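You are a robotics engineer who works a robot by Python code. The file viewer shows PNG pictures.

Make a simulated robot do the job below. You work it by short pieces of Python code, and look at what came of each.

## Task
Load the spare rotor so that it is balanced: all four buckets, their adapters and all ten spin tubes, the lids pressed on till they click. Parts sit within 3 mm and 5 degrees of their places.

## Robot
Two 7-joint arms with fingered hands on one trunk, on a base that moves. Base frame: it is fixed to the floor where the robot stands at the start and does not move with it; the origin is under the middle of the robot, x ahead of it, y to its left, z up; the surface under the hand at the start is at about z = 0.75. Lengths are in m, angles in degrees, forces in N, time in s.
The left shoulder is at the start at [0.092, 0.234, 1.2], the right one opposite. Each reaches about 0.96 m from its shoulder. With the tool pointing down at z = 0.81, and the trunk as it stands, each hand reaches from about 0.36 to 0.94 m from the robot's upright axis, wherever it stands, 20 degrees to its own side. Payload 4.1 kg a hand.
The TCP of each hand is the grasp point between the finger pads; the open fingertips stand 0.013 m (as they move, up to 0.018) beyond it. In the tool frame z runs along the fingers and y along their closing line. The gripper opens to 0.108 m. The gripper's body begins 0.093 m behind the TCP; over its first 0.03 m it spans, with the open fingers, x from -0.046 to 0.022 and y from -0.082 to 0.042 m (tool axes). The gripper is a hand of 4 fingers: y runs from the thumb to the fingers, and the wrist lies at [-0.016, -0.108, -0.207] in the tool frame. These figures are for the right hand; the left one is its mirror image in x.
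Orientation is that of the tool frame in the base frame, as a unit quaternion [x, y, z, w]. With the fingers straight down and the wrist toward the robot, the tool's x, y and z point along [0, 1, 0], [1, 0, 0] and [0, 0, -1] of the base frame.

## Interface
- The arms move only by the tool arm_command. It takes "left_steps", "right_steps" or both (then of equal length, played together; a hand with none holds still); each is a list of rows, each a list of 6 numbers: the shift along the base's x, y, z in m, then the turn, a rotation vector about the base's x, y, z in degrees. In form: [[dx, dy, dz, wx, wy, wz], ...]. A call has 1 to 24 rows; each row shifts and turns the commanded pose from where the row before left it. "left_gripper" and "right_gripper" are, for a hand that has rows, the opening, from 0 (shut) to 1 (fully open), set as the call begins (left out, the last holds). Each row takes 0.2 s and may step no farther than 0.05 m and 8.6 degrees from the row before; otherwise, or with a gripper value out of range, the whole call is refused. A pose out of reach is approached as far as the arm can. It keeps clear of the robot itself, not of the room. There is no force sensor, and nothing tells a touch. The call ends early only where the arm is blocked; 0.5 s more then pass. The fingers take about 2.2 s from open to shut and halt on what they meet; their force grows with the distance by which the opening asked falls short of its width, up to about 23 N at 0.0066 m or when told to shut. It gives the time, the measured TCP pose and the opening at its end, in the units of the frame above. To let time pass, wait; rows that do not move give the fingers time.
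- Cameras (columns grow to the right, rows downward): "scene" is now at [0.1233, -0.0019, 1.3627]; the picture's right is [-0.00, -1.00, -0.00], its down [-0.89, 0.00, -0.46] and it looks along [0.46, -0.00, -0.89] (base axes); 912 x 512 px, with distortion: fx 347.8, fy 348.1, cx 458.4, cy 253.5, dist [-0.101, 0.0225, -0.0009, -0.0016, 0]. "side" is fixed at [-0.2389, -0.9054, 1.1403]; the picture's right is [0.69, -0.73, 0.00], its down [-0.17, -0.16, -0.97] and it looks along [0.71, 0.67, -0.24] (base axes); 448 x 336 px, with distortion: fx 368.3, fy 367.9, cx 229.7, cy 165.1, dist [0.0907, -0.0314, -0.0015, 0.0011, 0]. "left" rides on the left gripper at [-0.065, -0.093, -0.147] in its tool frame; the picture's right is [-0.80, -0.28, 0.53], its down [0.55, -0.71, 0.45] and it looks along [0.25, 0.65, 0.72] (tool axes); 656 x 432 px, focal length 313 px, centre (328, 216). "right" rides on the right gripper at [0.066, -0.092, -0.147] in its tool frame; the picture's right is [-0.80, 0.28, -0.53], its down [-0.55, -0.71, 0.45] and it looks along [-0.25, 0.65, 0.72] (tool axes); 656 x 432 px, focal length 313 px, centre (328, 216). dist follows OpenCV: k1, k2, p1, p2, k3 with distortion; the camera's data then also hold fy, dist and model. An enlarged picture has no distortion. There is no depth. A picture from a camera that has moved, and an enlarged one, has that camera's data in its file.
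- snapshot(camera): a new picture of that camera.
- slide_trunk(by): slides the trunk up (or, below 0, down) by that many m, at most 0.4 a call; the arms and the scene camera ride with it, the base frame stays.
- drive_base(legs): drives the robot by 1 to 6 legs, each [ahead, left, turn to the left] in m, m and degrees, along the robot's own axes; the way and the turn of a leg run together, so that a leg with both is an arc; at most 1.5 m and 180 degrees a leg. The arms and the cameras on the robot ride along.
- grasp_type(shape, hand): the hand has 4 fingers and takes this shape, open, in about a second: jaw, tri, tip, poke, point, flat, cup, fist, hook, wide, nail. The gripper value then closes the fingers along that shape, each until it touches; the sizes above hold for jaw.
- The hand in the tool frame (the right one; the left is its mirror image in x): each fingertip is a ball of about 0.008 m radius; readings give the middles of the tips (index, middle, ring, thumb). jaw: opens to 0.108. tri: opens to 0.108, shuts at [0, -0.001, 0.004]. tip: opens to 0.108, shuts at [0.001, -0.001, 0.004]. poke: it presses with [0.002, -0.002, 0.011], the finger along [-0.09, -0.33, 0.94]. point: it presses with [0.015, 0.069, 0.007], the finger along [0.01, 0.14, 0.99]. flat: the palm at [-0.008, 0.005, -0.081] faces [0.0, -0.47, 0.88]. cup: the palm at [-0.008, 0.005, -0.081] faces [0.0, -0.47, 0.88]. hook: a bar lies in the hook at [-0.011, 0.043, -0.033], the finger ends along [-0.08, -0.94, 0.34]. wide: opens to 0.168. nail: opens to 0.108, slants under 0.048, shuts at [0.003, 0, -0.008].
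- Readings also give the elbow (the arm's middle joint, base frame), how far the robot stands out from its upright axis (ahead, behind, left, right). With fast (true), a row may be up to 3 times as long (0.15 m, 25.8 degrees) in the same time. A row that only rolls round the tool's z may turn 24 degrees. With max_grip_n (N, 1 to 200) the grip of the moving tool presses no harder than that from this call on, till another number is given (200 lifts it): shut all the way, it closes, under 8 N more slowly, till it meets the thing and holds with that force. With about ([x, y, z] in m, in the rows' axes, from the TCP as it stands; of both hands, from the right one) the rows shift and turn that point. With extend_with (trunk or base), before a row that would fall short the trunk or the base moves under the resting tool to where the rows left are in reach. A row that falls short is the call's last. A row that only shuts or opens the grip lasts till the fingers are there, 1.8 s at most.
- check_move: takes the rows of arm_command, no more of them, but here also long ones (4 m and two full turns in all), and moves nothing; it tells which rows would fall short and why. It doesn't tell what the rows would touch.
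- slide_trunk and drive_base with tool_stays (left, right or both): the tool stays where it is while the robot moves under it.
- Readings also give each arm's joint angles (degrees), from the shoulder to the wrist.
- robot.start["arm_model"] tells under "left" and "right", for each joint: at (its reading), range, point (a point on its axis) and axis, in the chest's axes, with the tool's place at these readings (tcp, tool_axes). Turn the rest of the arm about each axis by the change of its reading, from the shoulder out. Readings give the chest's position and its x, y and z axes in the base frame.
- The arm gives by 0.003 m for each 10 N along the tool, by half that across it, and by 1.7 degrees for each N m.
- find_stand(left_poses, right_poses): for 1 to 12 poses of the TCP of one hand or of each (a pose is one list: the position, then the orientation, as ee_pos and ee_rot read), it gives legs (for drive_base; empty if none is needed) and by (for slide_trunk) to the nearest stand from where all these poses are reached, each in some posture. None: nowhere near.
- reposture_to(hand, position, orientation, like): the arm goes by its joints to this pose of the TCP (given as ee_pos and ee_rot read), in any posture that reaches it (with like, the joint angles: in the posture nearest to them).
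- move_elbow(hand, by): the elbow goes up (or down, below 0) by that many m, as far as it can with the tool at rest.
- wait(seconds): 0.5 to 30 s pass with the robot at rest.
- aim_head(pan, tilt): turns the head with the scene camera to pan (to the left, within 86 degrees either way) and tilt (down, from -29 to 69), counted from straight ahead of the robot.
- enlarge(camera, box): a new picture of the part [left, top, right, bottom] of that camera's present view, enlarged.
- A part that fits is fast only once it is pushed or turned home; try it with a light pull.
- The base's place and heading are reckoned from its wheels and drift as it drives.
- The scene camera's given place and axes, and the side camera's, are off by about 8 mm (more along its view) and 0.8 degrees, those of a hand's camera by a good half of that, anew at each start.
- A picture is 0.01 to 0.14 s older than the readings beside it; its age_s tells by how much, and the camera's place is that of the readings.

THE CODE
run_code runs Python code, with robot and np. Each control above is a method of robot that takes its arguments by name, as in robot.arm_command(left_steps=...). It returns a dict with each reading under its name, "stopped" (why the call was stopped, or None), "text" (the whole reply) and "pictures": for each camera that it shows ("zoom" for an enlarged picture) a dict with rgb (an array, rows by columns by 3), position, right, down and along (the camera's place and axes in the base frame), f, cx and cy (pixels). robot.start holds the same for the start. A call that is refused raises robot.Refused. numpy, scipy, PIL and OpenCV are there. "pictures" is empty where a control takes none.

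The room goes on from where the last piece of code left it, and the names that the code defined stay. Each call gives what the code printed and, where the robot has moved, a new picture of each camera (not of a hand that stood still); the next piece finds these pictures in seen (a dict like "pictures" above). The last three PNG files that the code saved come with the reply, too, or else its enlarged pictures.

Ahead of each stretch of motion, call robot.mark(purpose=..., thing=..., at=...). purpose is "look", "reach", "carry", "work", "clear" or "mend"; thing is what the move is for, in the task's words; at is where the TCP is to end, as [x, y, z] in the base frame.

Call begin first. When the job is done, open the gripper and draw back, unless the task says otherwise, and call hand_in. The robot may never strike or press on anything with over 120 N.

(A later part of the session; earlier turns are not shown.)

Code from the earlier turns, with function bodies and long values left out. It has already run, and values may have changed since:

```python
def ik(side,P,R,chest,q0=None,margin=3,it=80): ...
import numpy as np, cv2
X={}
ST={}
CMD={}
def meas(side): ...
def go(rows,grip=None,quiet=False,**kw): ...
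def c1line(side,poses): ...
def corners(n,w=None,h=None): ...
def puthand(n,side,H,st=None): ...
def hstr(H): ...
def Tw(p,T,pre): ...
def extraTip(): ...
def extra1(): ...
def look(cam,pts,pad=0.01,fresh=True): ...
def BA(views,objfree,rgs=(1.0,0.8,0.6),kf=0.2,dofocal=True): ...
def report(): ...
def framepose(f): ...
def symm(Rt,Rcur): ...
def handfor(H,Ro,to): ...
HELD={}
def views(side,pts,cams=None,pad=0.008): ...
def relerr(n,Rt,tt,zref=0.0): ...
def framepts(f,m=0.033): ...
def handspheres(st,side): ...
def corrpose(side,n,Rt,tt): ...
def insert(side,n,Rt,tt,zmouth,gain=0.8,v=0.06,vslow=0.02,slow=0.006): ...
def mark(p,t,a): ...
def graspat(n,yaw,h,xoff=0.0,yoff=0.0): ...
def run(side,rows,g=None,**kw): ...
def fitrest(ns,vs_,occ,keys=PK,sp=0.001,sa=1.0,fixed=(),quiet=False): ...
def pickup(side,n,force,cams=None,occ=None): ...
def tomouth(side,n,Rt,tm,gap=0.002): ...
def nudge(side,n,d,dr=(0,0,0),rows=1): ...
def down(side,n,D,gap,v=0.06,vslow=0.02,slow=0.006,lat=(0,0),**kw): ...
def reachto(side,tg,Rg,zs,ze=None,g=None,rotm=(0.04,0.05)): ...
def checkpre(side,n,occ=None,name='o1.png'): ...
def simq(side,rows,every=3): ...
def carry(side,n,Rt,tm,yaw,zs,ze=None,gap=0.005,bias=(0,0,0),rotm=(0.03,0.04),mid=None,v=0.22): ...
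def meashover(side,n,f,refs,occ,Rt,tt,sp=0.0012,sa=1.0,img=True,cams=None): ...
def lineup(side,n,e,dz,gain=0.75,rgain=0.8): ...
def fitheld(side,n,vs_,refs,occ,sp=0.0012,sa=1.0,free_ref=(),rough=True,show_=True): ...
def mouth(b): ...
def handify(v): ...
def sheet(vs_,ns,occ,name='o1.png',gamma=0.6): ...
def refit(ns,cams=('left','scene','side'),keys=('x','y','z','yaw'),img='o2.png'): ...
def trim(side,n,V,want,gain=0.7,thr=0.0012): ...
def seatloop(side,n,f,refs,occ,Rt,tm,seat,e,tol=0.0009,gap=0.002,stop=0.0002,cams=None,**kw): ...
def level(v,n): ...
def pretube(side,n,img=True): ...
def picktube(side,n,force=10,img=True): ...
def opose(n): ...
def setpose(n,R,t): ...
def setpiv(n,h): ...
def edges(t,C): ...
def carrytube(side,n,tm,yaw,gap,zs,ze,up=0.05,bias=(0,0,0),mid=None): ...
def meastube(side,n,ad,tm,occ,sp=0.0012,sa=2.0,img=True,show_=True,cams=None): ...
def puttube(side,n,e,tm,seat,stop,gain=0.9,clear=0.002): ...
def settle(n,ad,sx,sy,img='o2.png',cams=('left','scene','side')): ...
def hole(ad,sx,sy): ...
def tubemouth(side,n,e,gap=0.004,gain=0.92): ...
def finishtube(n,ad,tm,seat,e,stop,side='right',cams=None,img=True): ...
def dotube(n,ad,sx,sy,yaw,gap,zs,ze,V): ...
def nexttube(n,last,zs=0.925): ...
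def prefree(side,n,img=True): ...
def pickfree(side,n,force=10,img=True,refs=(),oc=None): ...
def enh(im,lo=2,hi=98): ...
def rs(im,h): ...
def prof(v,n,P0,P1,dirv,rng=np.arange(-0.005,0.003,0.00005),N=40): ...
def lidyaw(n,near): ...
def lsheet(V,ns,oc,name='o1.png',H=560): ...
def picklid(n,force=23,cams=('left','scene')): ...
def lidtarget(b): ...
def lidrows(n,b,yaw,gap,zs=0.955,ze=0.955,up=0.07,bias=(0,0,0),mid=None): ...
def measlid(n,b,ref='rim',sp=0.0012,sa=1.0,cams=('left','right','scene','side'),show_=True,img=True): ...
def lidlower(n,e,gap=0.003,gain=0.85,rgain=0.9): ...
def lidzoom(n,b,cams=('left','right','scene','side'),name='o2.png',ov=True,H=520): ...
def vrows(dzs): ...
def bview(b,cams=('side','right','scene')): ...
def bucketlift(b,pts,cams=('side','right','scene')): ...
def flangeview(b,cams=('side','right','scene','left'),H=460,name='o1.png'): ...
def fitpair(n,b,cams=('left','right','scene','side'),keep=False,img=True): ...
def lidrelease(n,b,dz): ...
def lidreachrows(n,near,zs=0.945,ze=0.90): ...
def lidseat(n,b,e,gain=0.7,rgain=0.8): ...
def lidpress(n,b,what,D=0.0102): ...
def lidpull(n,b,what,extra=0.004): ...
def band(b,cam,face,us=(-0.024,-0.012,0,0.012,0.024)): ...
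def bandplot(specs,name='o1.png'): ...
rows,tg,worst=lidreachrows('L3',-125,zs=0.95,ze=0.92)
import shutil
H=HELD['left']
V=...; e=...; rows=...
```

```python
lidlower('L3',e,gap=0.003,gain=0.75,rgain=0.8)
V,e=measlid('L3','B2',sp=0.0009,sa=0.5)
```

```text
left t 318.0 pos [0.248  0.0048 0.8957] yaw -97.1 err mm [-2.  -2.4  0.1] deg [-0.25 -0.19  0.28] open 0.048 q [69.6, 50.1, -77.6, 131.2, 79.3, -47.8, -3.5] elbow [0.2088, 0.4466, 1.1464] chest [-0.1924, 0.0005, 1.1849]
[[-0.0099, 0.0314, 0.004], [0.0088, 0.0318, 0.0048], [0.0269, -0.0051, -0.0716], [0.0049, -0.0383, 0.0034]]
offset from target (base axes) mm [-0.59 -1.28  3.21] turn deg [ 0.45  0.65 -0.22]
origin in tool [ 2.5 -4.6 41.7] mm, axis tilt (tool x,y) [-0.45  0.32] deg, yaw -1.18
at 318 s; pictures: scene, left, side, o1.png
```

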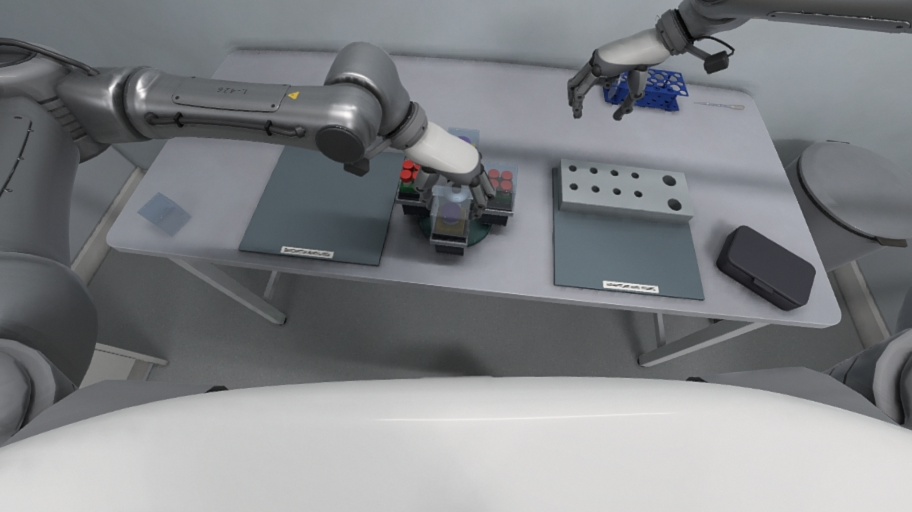

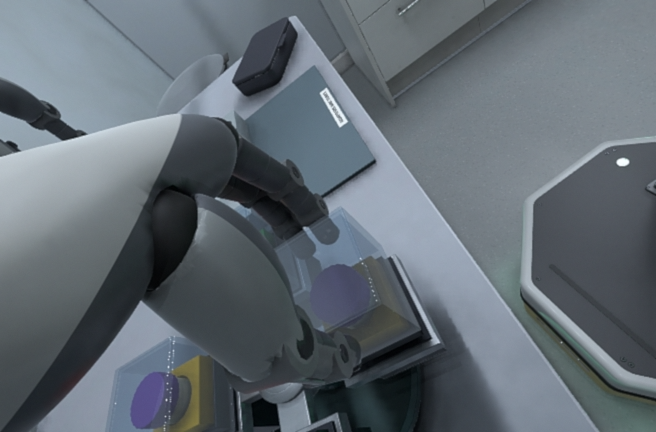

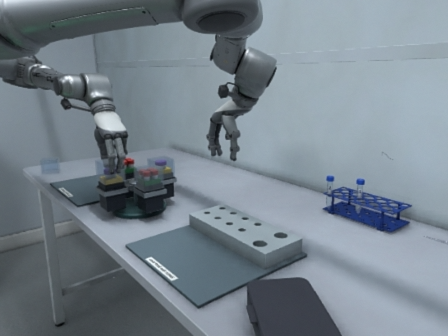

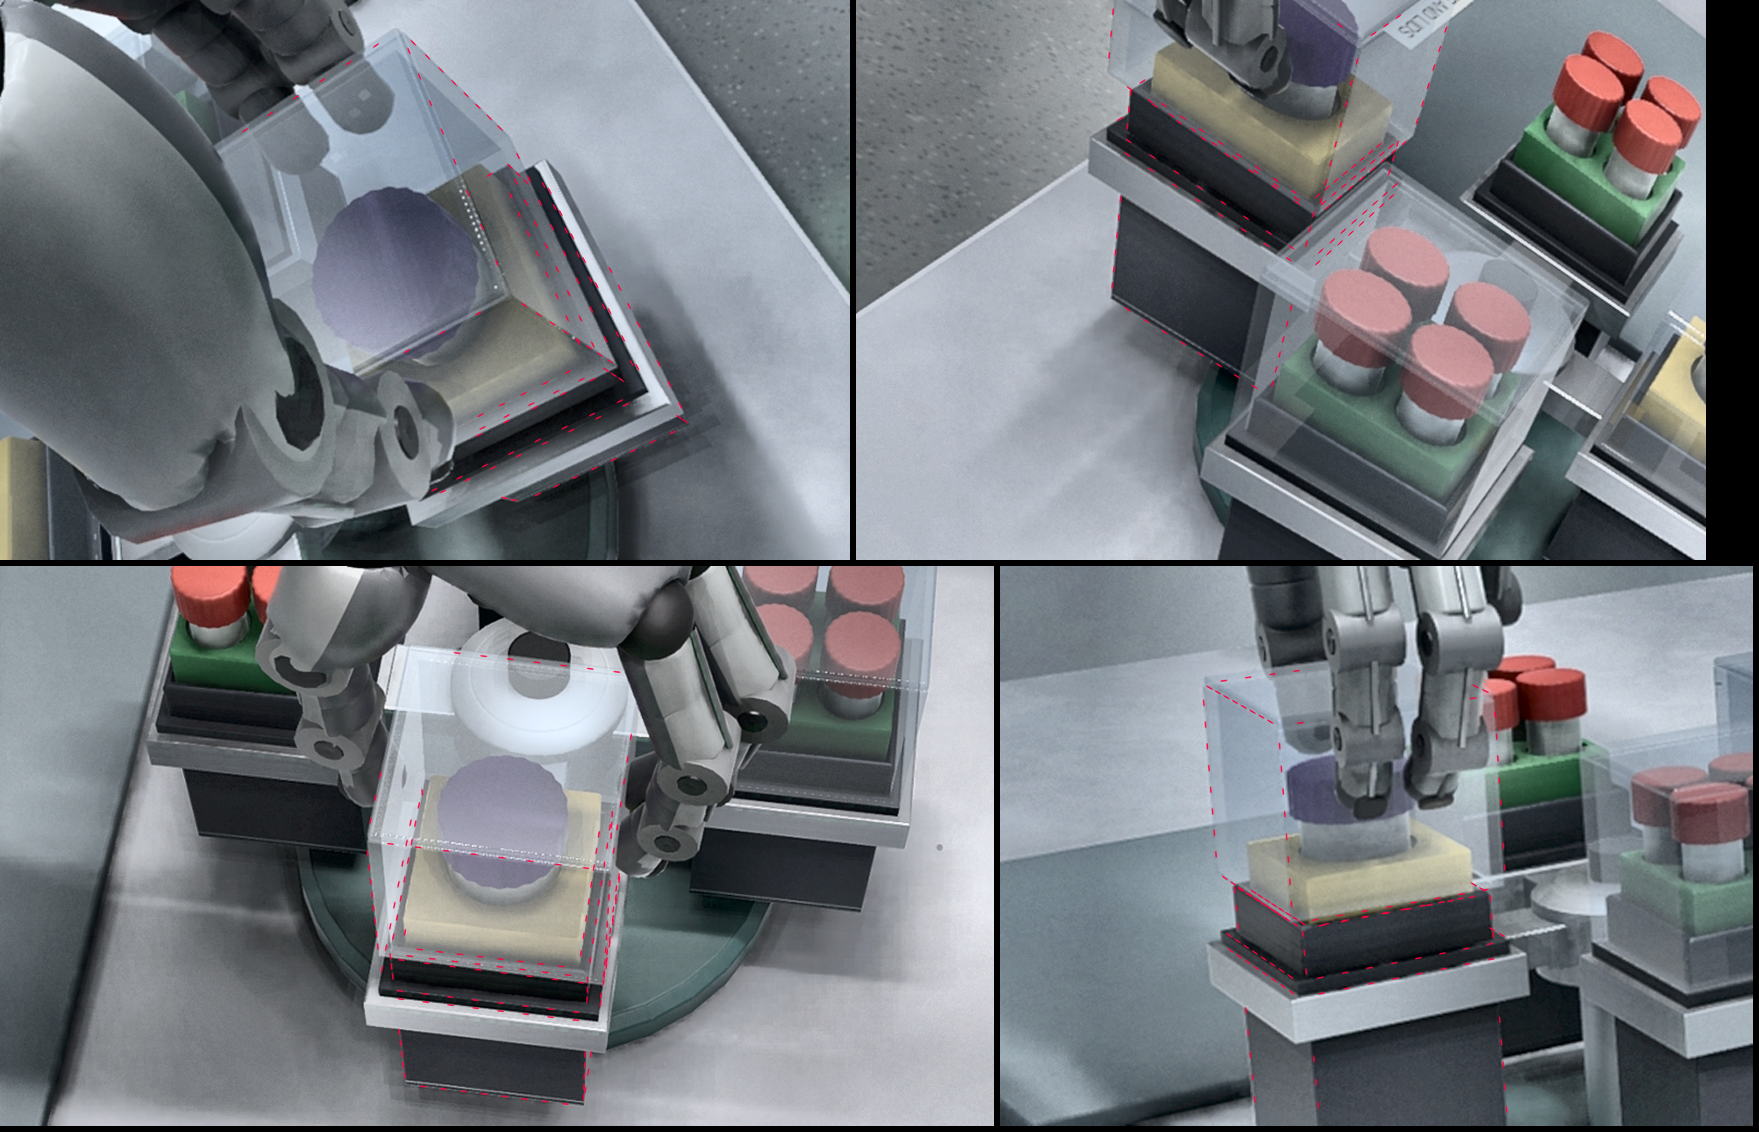

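```python
lidlower('L3',(e[0],e[1]*0.5),gap=0.0018,gain=0.62,rgain=0.8)
V,e=measlid('L3','B2',sp=0.0008,sa=0.5)
```

```text
left t 318.9 pos [0.2486 0.005  0.8956] yaw -97.1 err mm [-1.5 -3.   1.4] deg [-0.25  0.06  0.28] open 0.048 q [69.5, 50.2, -77.6, 131.2, 79.2, -47.7, -3.5] elbow [0.2089, 0.4487, 1.1431] chest [-0.1924, 0.0005, 1.1849]
[[-0.0099, 0.0314, 0.004], [0.0088, 0.0318, 0.0048], [0.0269, -0.0051, -0.0716], [0.0049, -0.0383, 0.0034]]
offset from target (base axes) mm [-0.66 -0.58  2.29] turn deg [ 0.47  0.66 -0.32]
origin in tool [ 1.8 -5.  42.5] mm, axis tilt (tool x,y) [-0.44  0.34] deg, yaw -1.28
at 319 s; pictures: scene, side, o1.png
```

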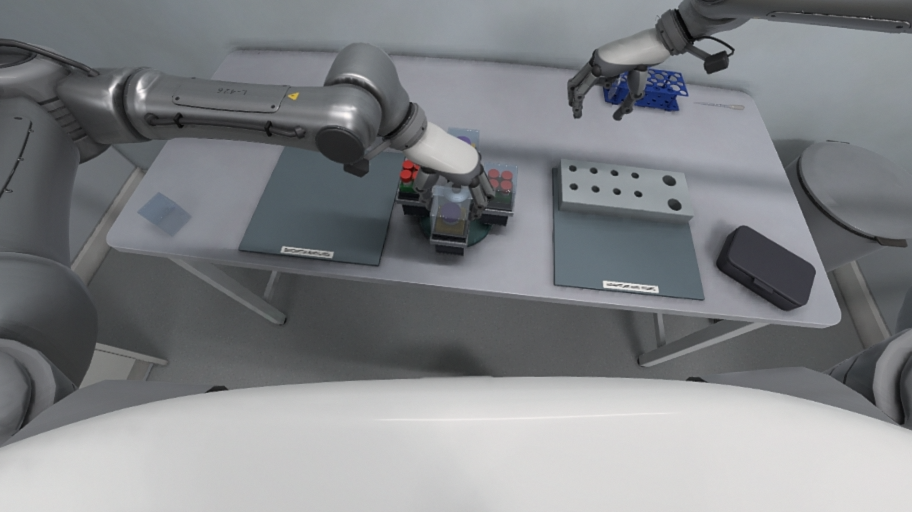

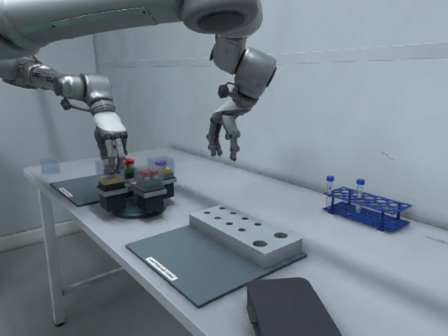

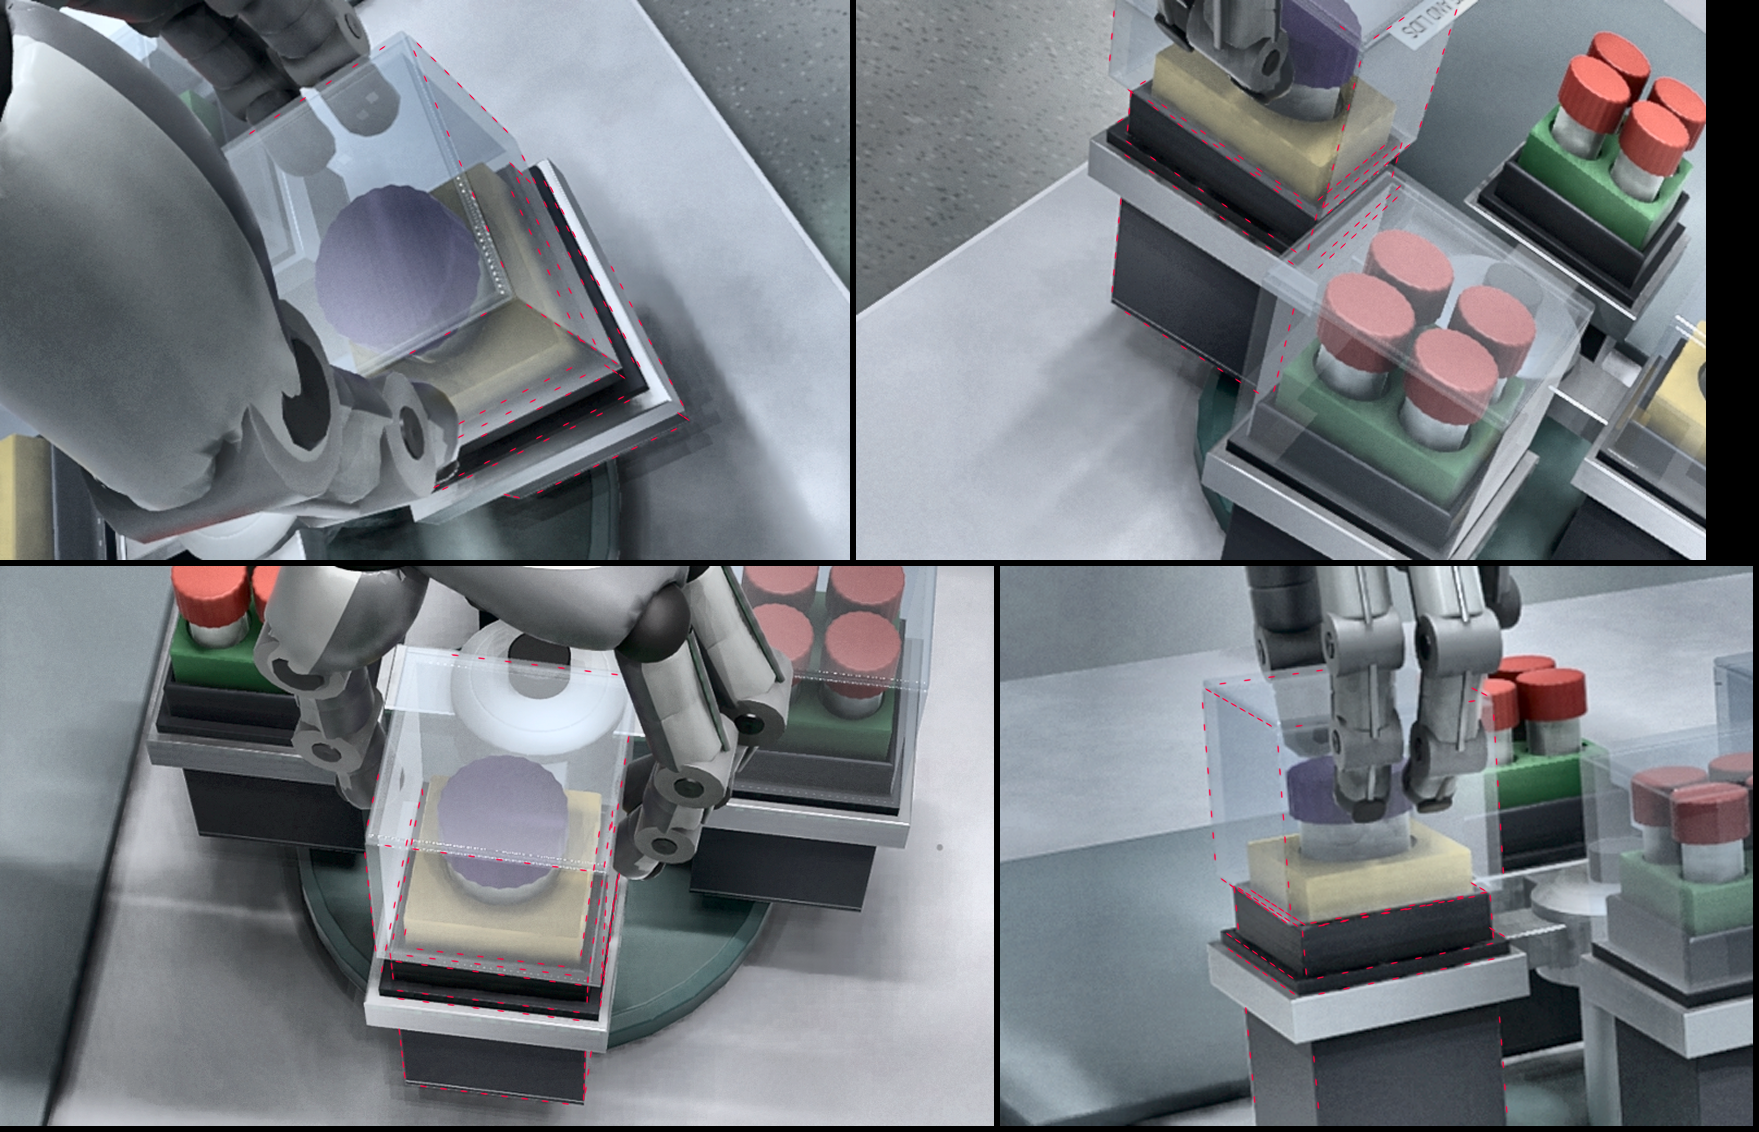

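```python
V,e=lidseat('L3','B2',(e[0],e[1]*0.5),gain=0.8)
```

```text
left t 320.6 pos [0.2493 0.008  0.8804] yaw -97.1 err mm [-1.2 -0.4  1.8] deg [-0.28 -0.02  0.27] open 0.048 q [67.8, 49.9, -78.6, 130.6, 76.8, -47.1, -4.1] elbow [0.2046, 0.4457, 1.1354] chest [-0.1928, 0.0004, 1.1849]
[[-0.0099, 0.0314, 0.004], [0.0088, 0.0318, 0.0048], [0.0269, -0.0051, -0.0716], [0.0049, -0.0383, 0.0034]]
offset from target (base axes) mm [-0.    1.35  0.66] turn deg [ 0.34  0.21 -0.46]
origin in tool [ 1.6 -3.9 42.3] mm, axis tilt (tool x,y) [-0.56  0.25] deg, yaw -1.43
at 321 s; pictures: scene, left, side, o1.png
```

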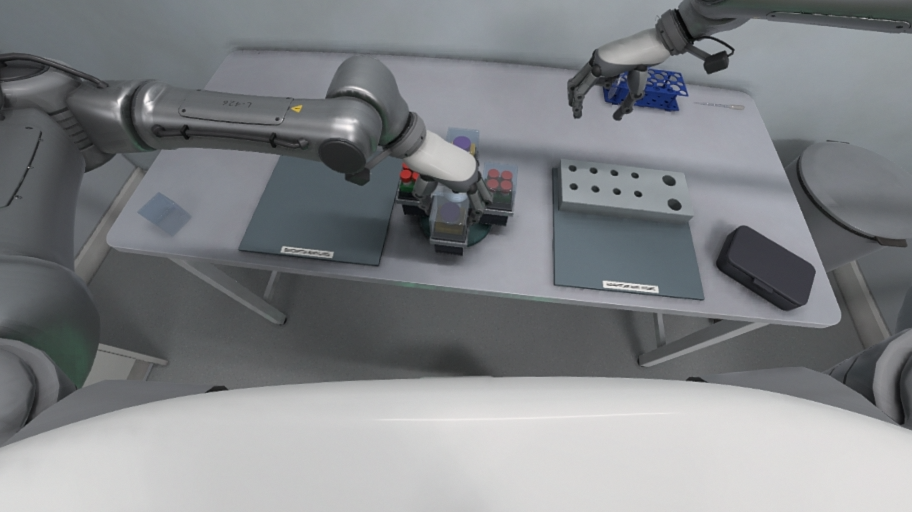

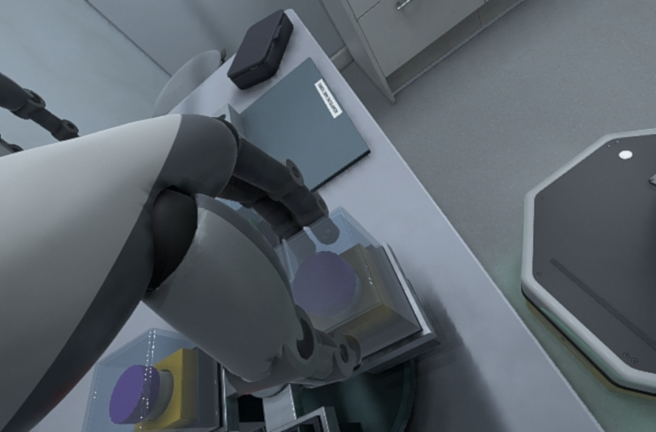

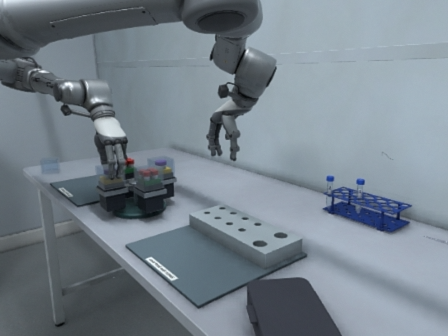

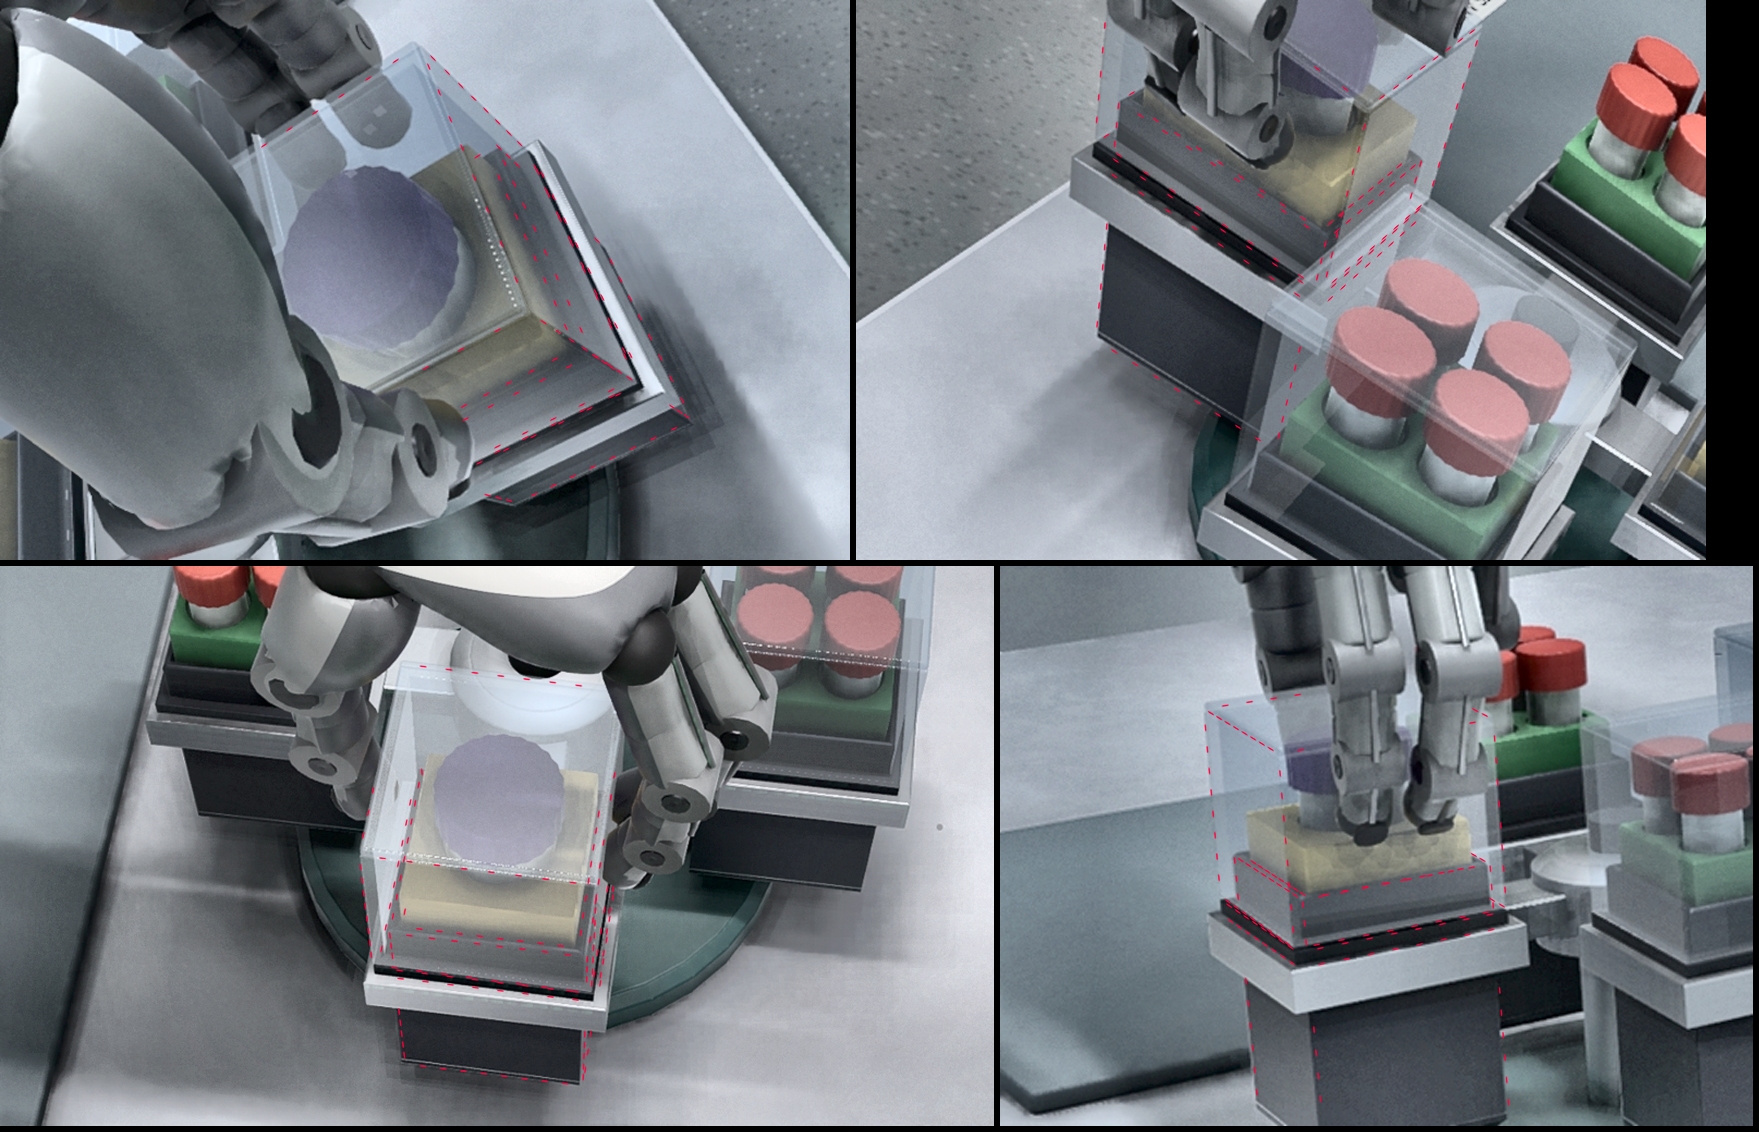

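```python
def lidpress(n,b,what,D=0.0102,lat=(0,0)):
    mark('work','press the %s lid home'%what,meas('left')[0]-[0,0,0.001])
    rows=vrows(list(-D*np.array([0.2,0.3,0.3,0.2]))+[0]); rows[0,:2]=lat
    r=go({'left':rows}); print(ST['left_fingertips'],r['stopped'])
    X[n+'.z']-=0.0009; X[n+'.x']+=lat[0]; X[n+'.y']+=lat[1]
    return fitpair(n,b)
W=lidpress('L3','B2','third',D=0.0102,lat=(0.0003,-0.0008))
```

```text
left t 322.1 pos [0.2499 0.008  0.8774] yaw -97.0 err mm [-0.9  0.4  9. ] deg [-0.41 -0.35  0.39] open 0.0491 q [67.5, 49.5, -78.7, 130.2, 76.2, -47.1, -4.1] elbow [0.2067, 0.4479, 1.129] chest [-0.1951, -0.0007, 1.1844]
[[-0.0103, 0.03, 0.0032], [0.0095, 0.0316, 0.0046], [0.0269, -0.0051, -0.0716], [0.0039, -0.0387, 0.0032]] None
lid on bucket mm [-0.02  0.01 -0.42] deg [ 0.26 -0.27 -0.1 ] | flange corners over frame mm [750.  750.2 750.1 750. ] bucket tilt [ 0.1  -0.06  0.  ]
at 322 s; pictures: scene, side, o1.png
```

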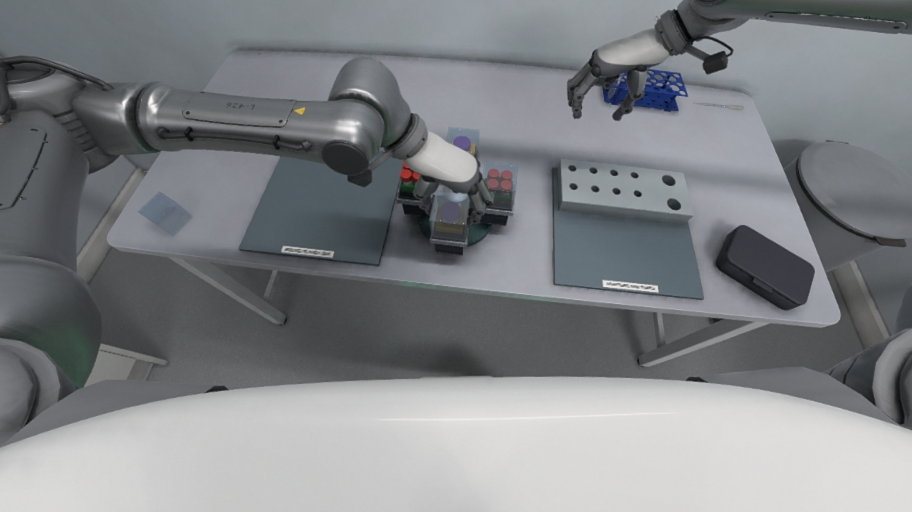

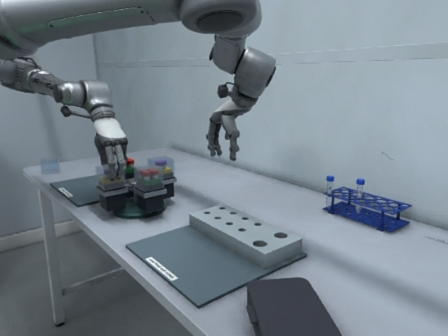

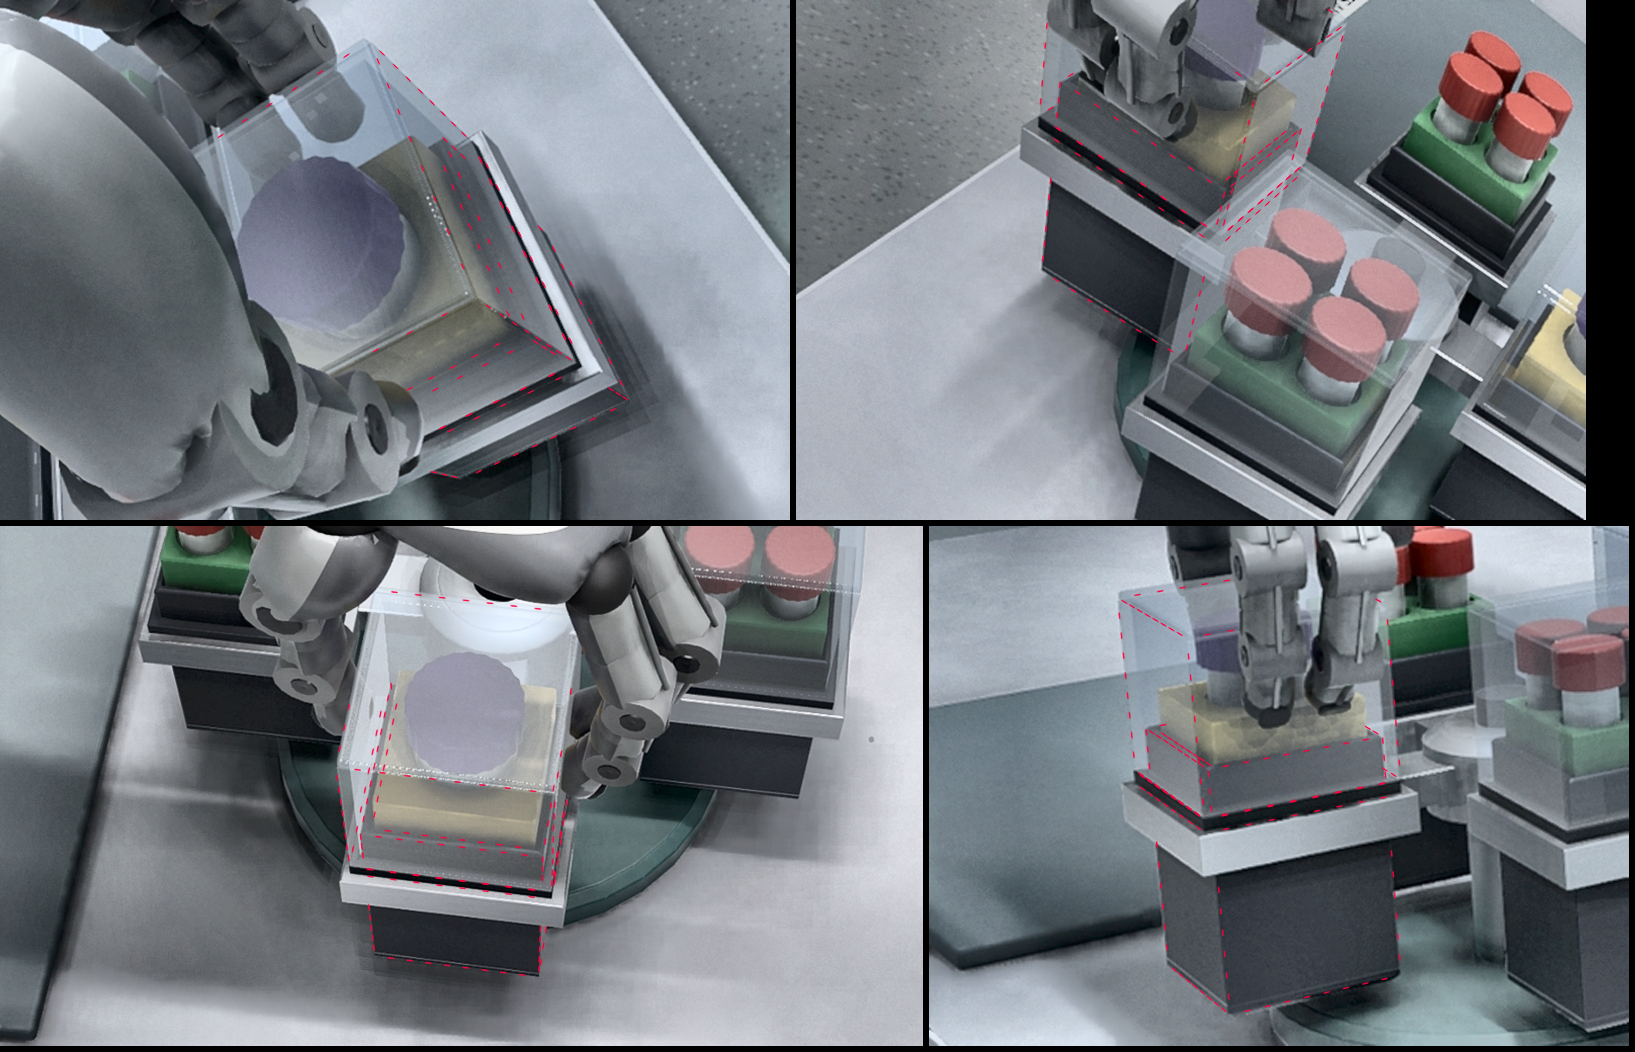

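```python
lidpull('L3','B2','third',extra=0.0047)
bandplot([('B2','scene',(-1,0,0)),('B2','side',(0,-1,0)),('B2','side',(-1,0,0))],'o3.png')
```

```text
left t 323.4 pos [0.2507 0.0063 0.8795] yaw -97.0 err mm [-0.1 -1.3 -2.6] deg [-0.27  0.1   0.39] open 0.0485 q [67.9, 49.7, -78.4, 130.6, 76.9, -47.3, -3.9] elbow [0.2055, 0.4467, 1.1378] chest [-0.1935, -0.0007, 1.1851]
[[-0.0091, 0.0316, 0.0041], [0.0095, 0.0316, 0.0046], [0.0269, -0.0051, -0.0716], [0.0036, -0.0387, 0.0032]] None
lid on bucket mm [-0.02  0.03 -0.37] deg [ 0.22 -0.3  -0.01] | flange corners over frame mm [750.9 751.3 751.5 751. ] bucket tilt [ 0.47  0.1  -0.  ]
at 323 s; pictures: scene, left, side, o1.png, o2.png, o3.png
```

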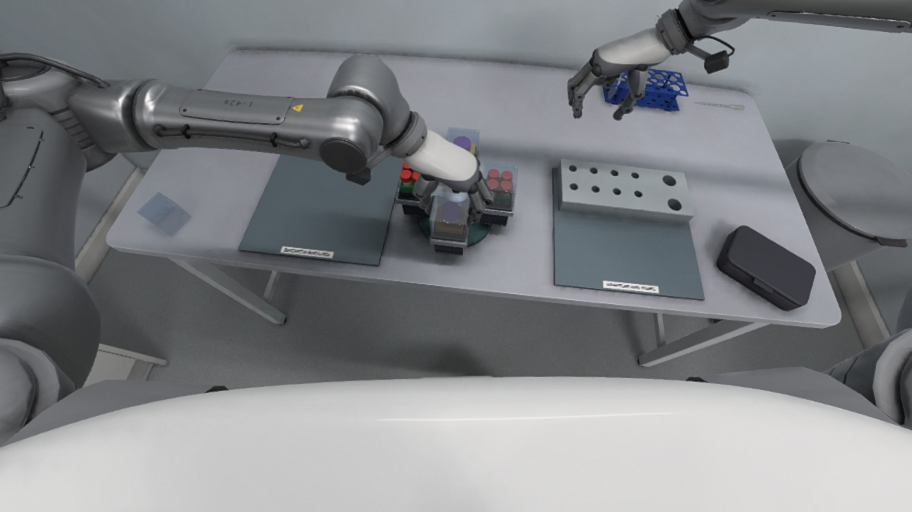

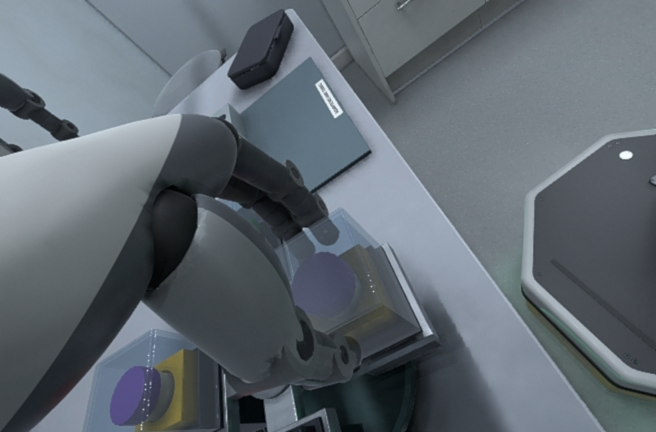

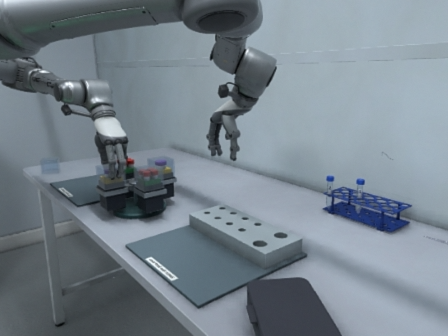

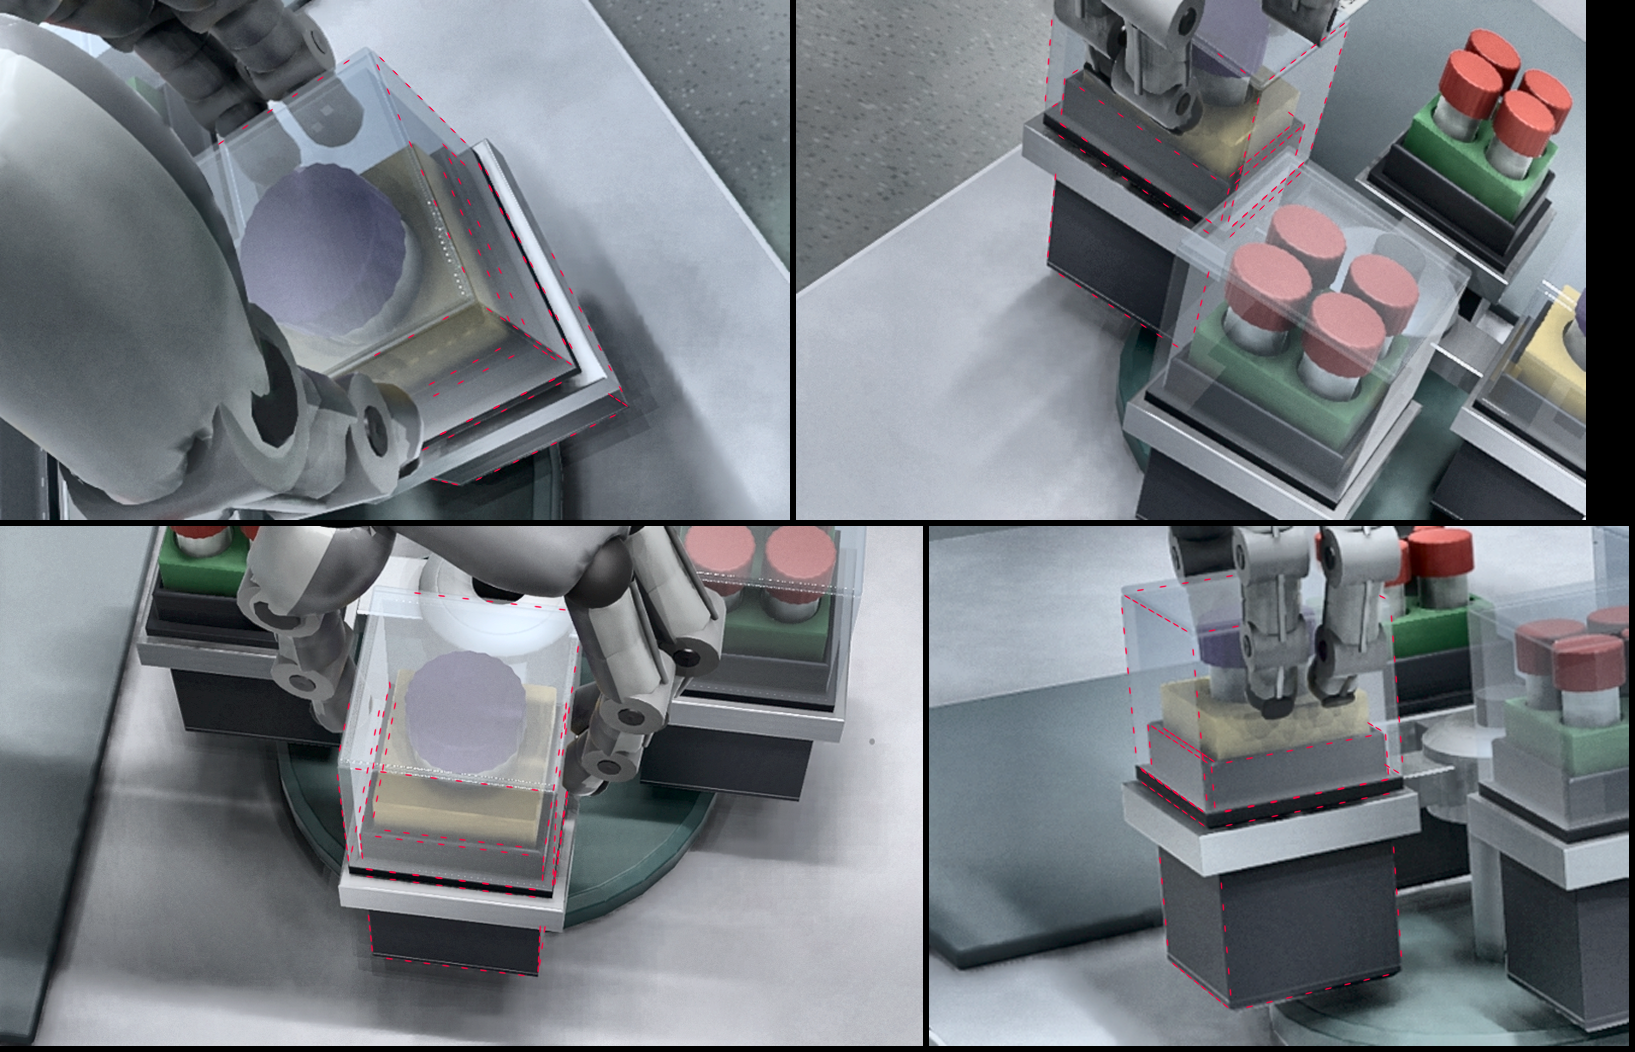

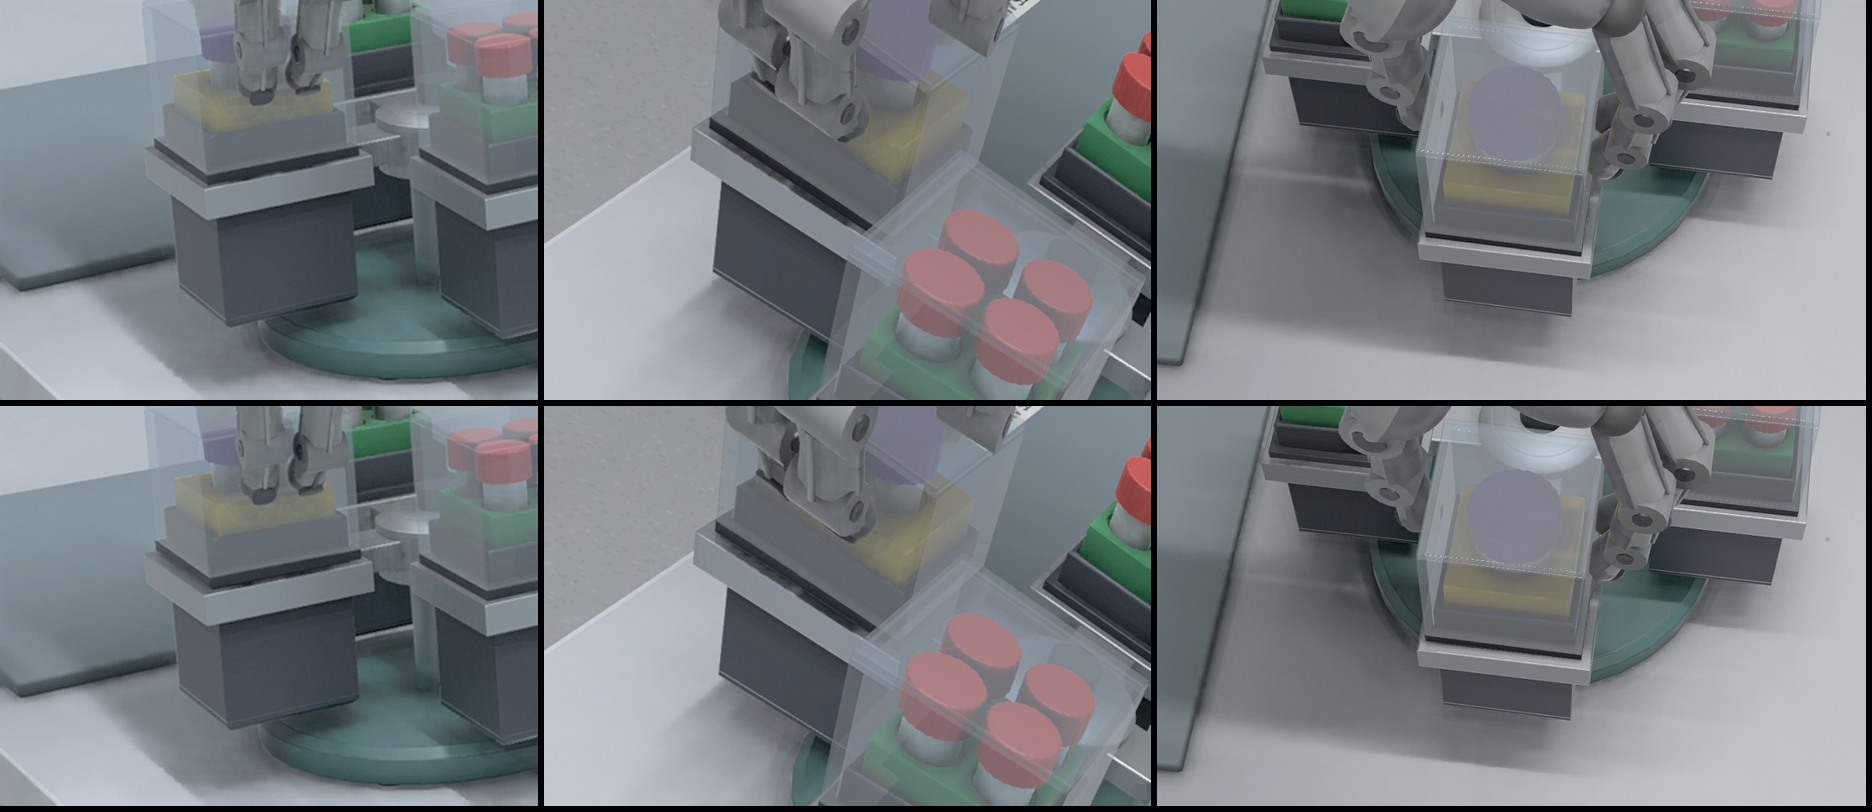

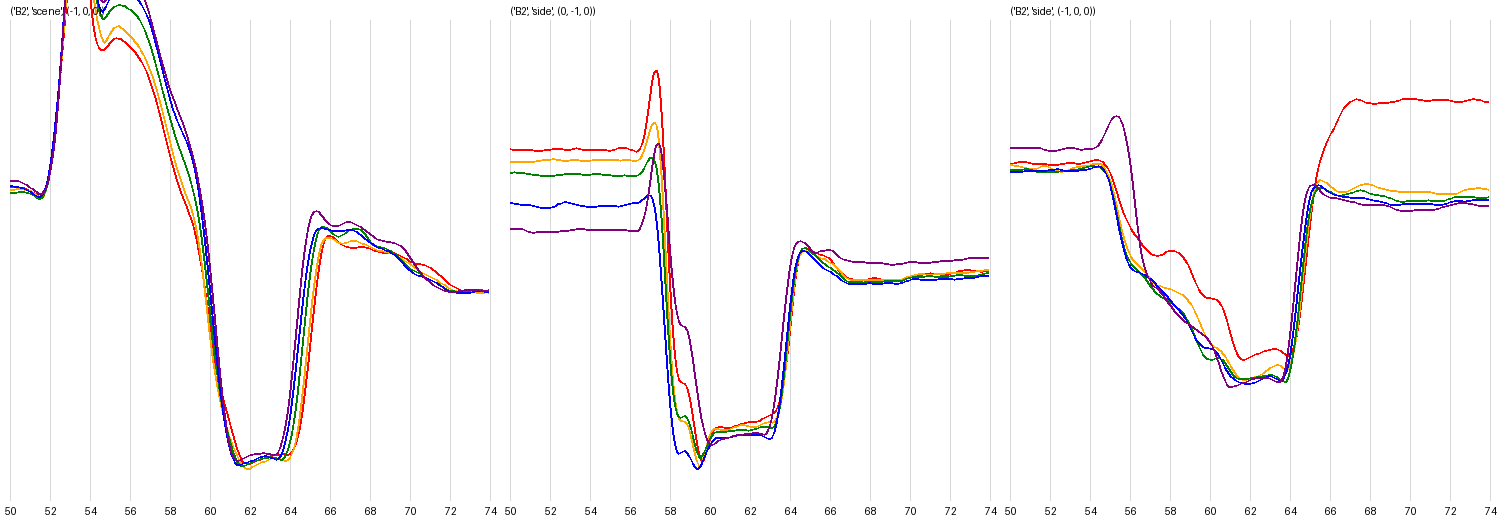

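```python
lidrelease('L3','B2',0.004)
rows,tg,worst=lidreachrows('L4',-35,zs=0.95,ze=0.90); simq('left',rows)
if worst>0.006:
    mark('reach','fourth clear lid',tg); run('left',rows)
    V=checkpre('left','L4',name=None); lsheet([V[0],look('scene',corners('L4'),0.02)],['L4'],['L4'],'o2.png')
    X['B2.z']+=0; W=fitpair('L3','B2',cams=('right','scene','side'),keep=False)
```

```text
left t 324.3 pos [0.2496 0.0087 0.8794] yaw -96.9 err mm [-1.2  1.1  1.3] deg [-0.39 -0.01  0.5 ] open 0.0485 q [67.6, 49.7, -78.5, 130.5, 76.7, -47.2, -4.1] elbow [0.2037, 0.4517, 1.134] chest [-0.194, -0.0008, 1.1852]
t 325.7 open 0.0795 [[-0.0102, 0.0469, 0.0043], [0.0084, 0.0467, 0.0035], [0.0257, -0.0073, -0.0612], [0.0051, -0.0474, 0.0032]] [0.2498 0.0091 0.8789]
yaw -29.312872725222704 rows 20 least fingertip clearance mm 20.0 every row is in reach
0 [0.2508 0.0076 0.8897] [ 69.  50. -78. 130.  79. -48.  -5.] 0.0
3 [0.2595 0.0825 0.9439] [ 70.  64. -73. 136.  88. -48.  -6.] 0.0
6 [0.2748 0.213  0.9334] [ 63.  83. -72. 136.  94. -42. -14.] 0.0
9 [0.2901 0.3434 0.9228] [ 57.  97. -72. 130. 103. -35. -24.] 0.0
12 [0.3053 0.4738 0.9122] [ 52. 103. -72. 116. 117. -32. -36.] 0.0
15 [0.3202 0.6012 0.8894] [ 48. 101. -72.  95. 132. -35. -50.] 0.0
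18 [0.323  0.6247 0.8001] [ 42.  93. -74.  86. 137. -29. -57.] 0.0
19 [0.323  0.6247 0.7896] [ 41.  92. -73.  85. 137. -28. -58.] 0.0002
left t 330.8 pos [0.3232 0.6248 0.7904] yaw -28.9 err mm [0.2 0.1 0.8] deg [ 0.02 -0.26  0.4 ] open 0.0798 q [40.8, 92.0, -72.9, 86.0, 136.7, -27.5, -57.1] elbow [-0.0249, 0.6117, 1.2088] chest [-0.1919, 0.0015, 1.1839]
adj [-1.46 -2.27 -2.33]
true in-hand origin in tool [ 3.4 -1.1 38.5] mm, axis tilt (tool x,y) [0.14 0.22] deg, yaw -0.40
lid on bucket mm [ 0.38  0.07 -0.51] deg [ 0.24 -0.98 -0.07] | flange corners over frame mm [750.  750.2 750.1 749.8] bucket tilt [ 0.23 -0.19  0.  ]
at 331 s; pictures: scene, left, side, o2.png, o1.png
```

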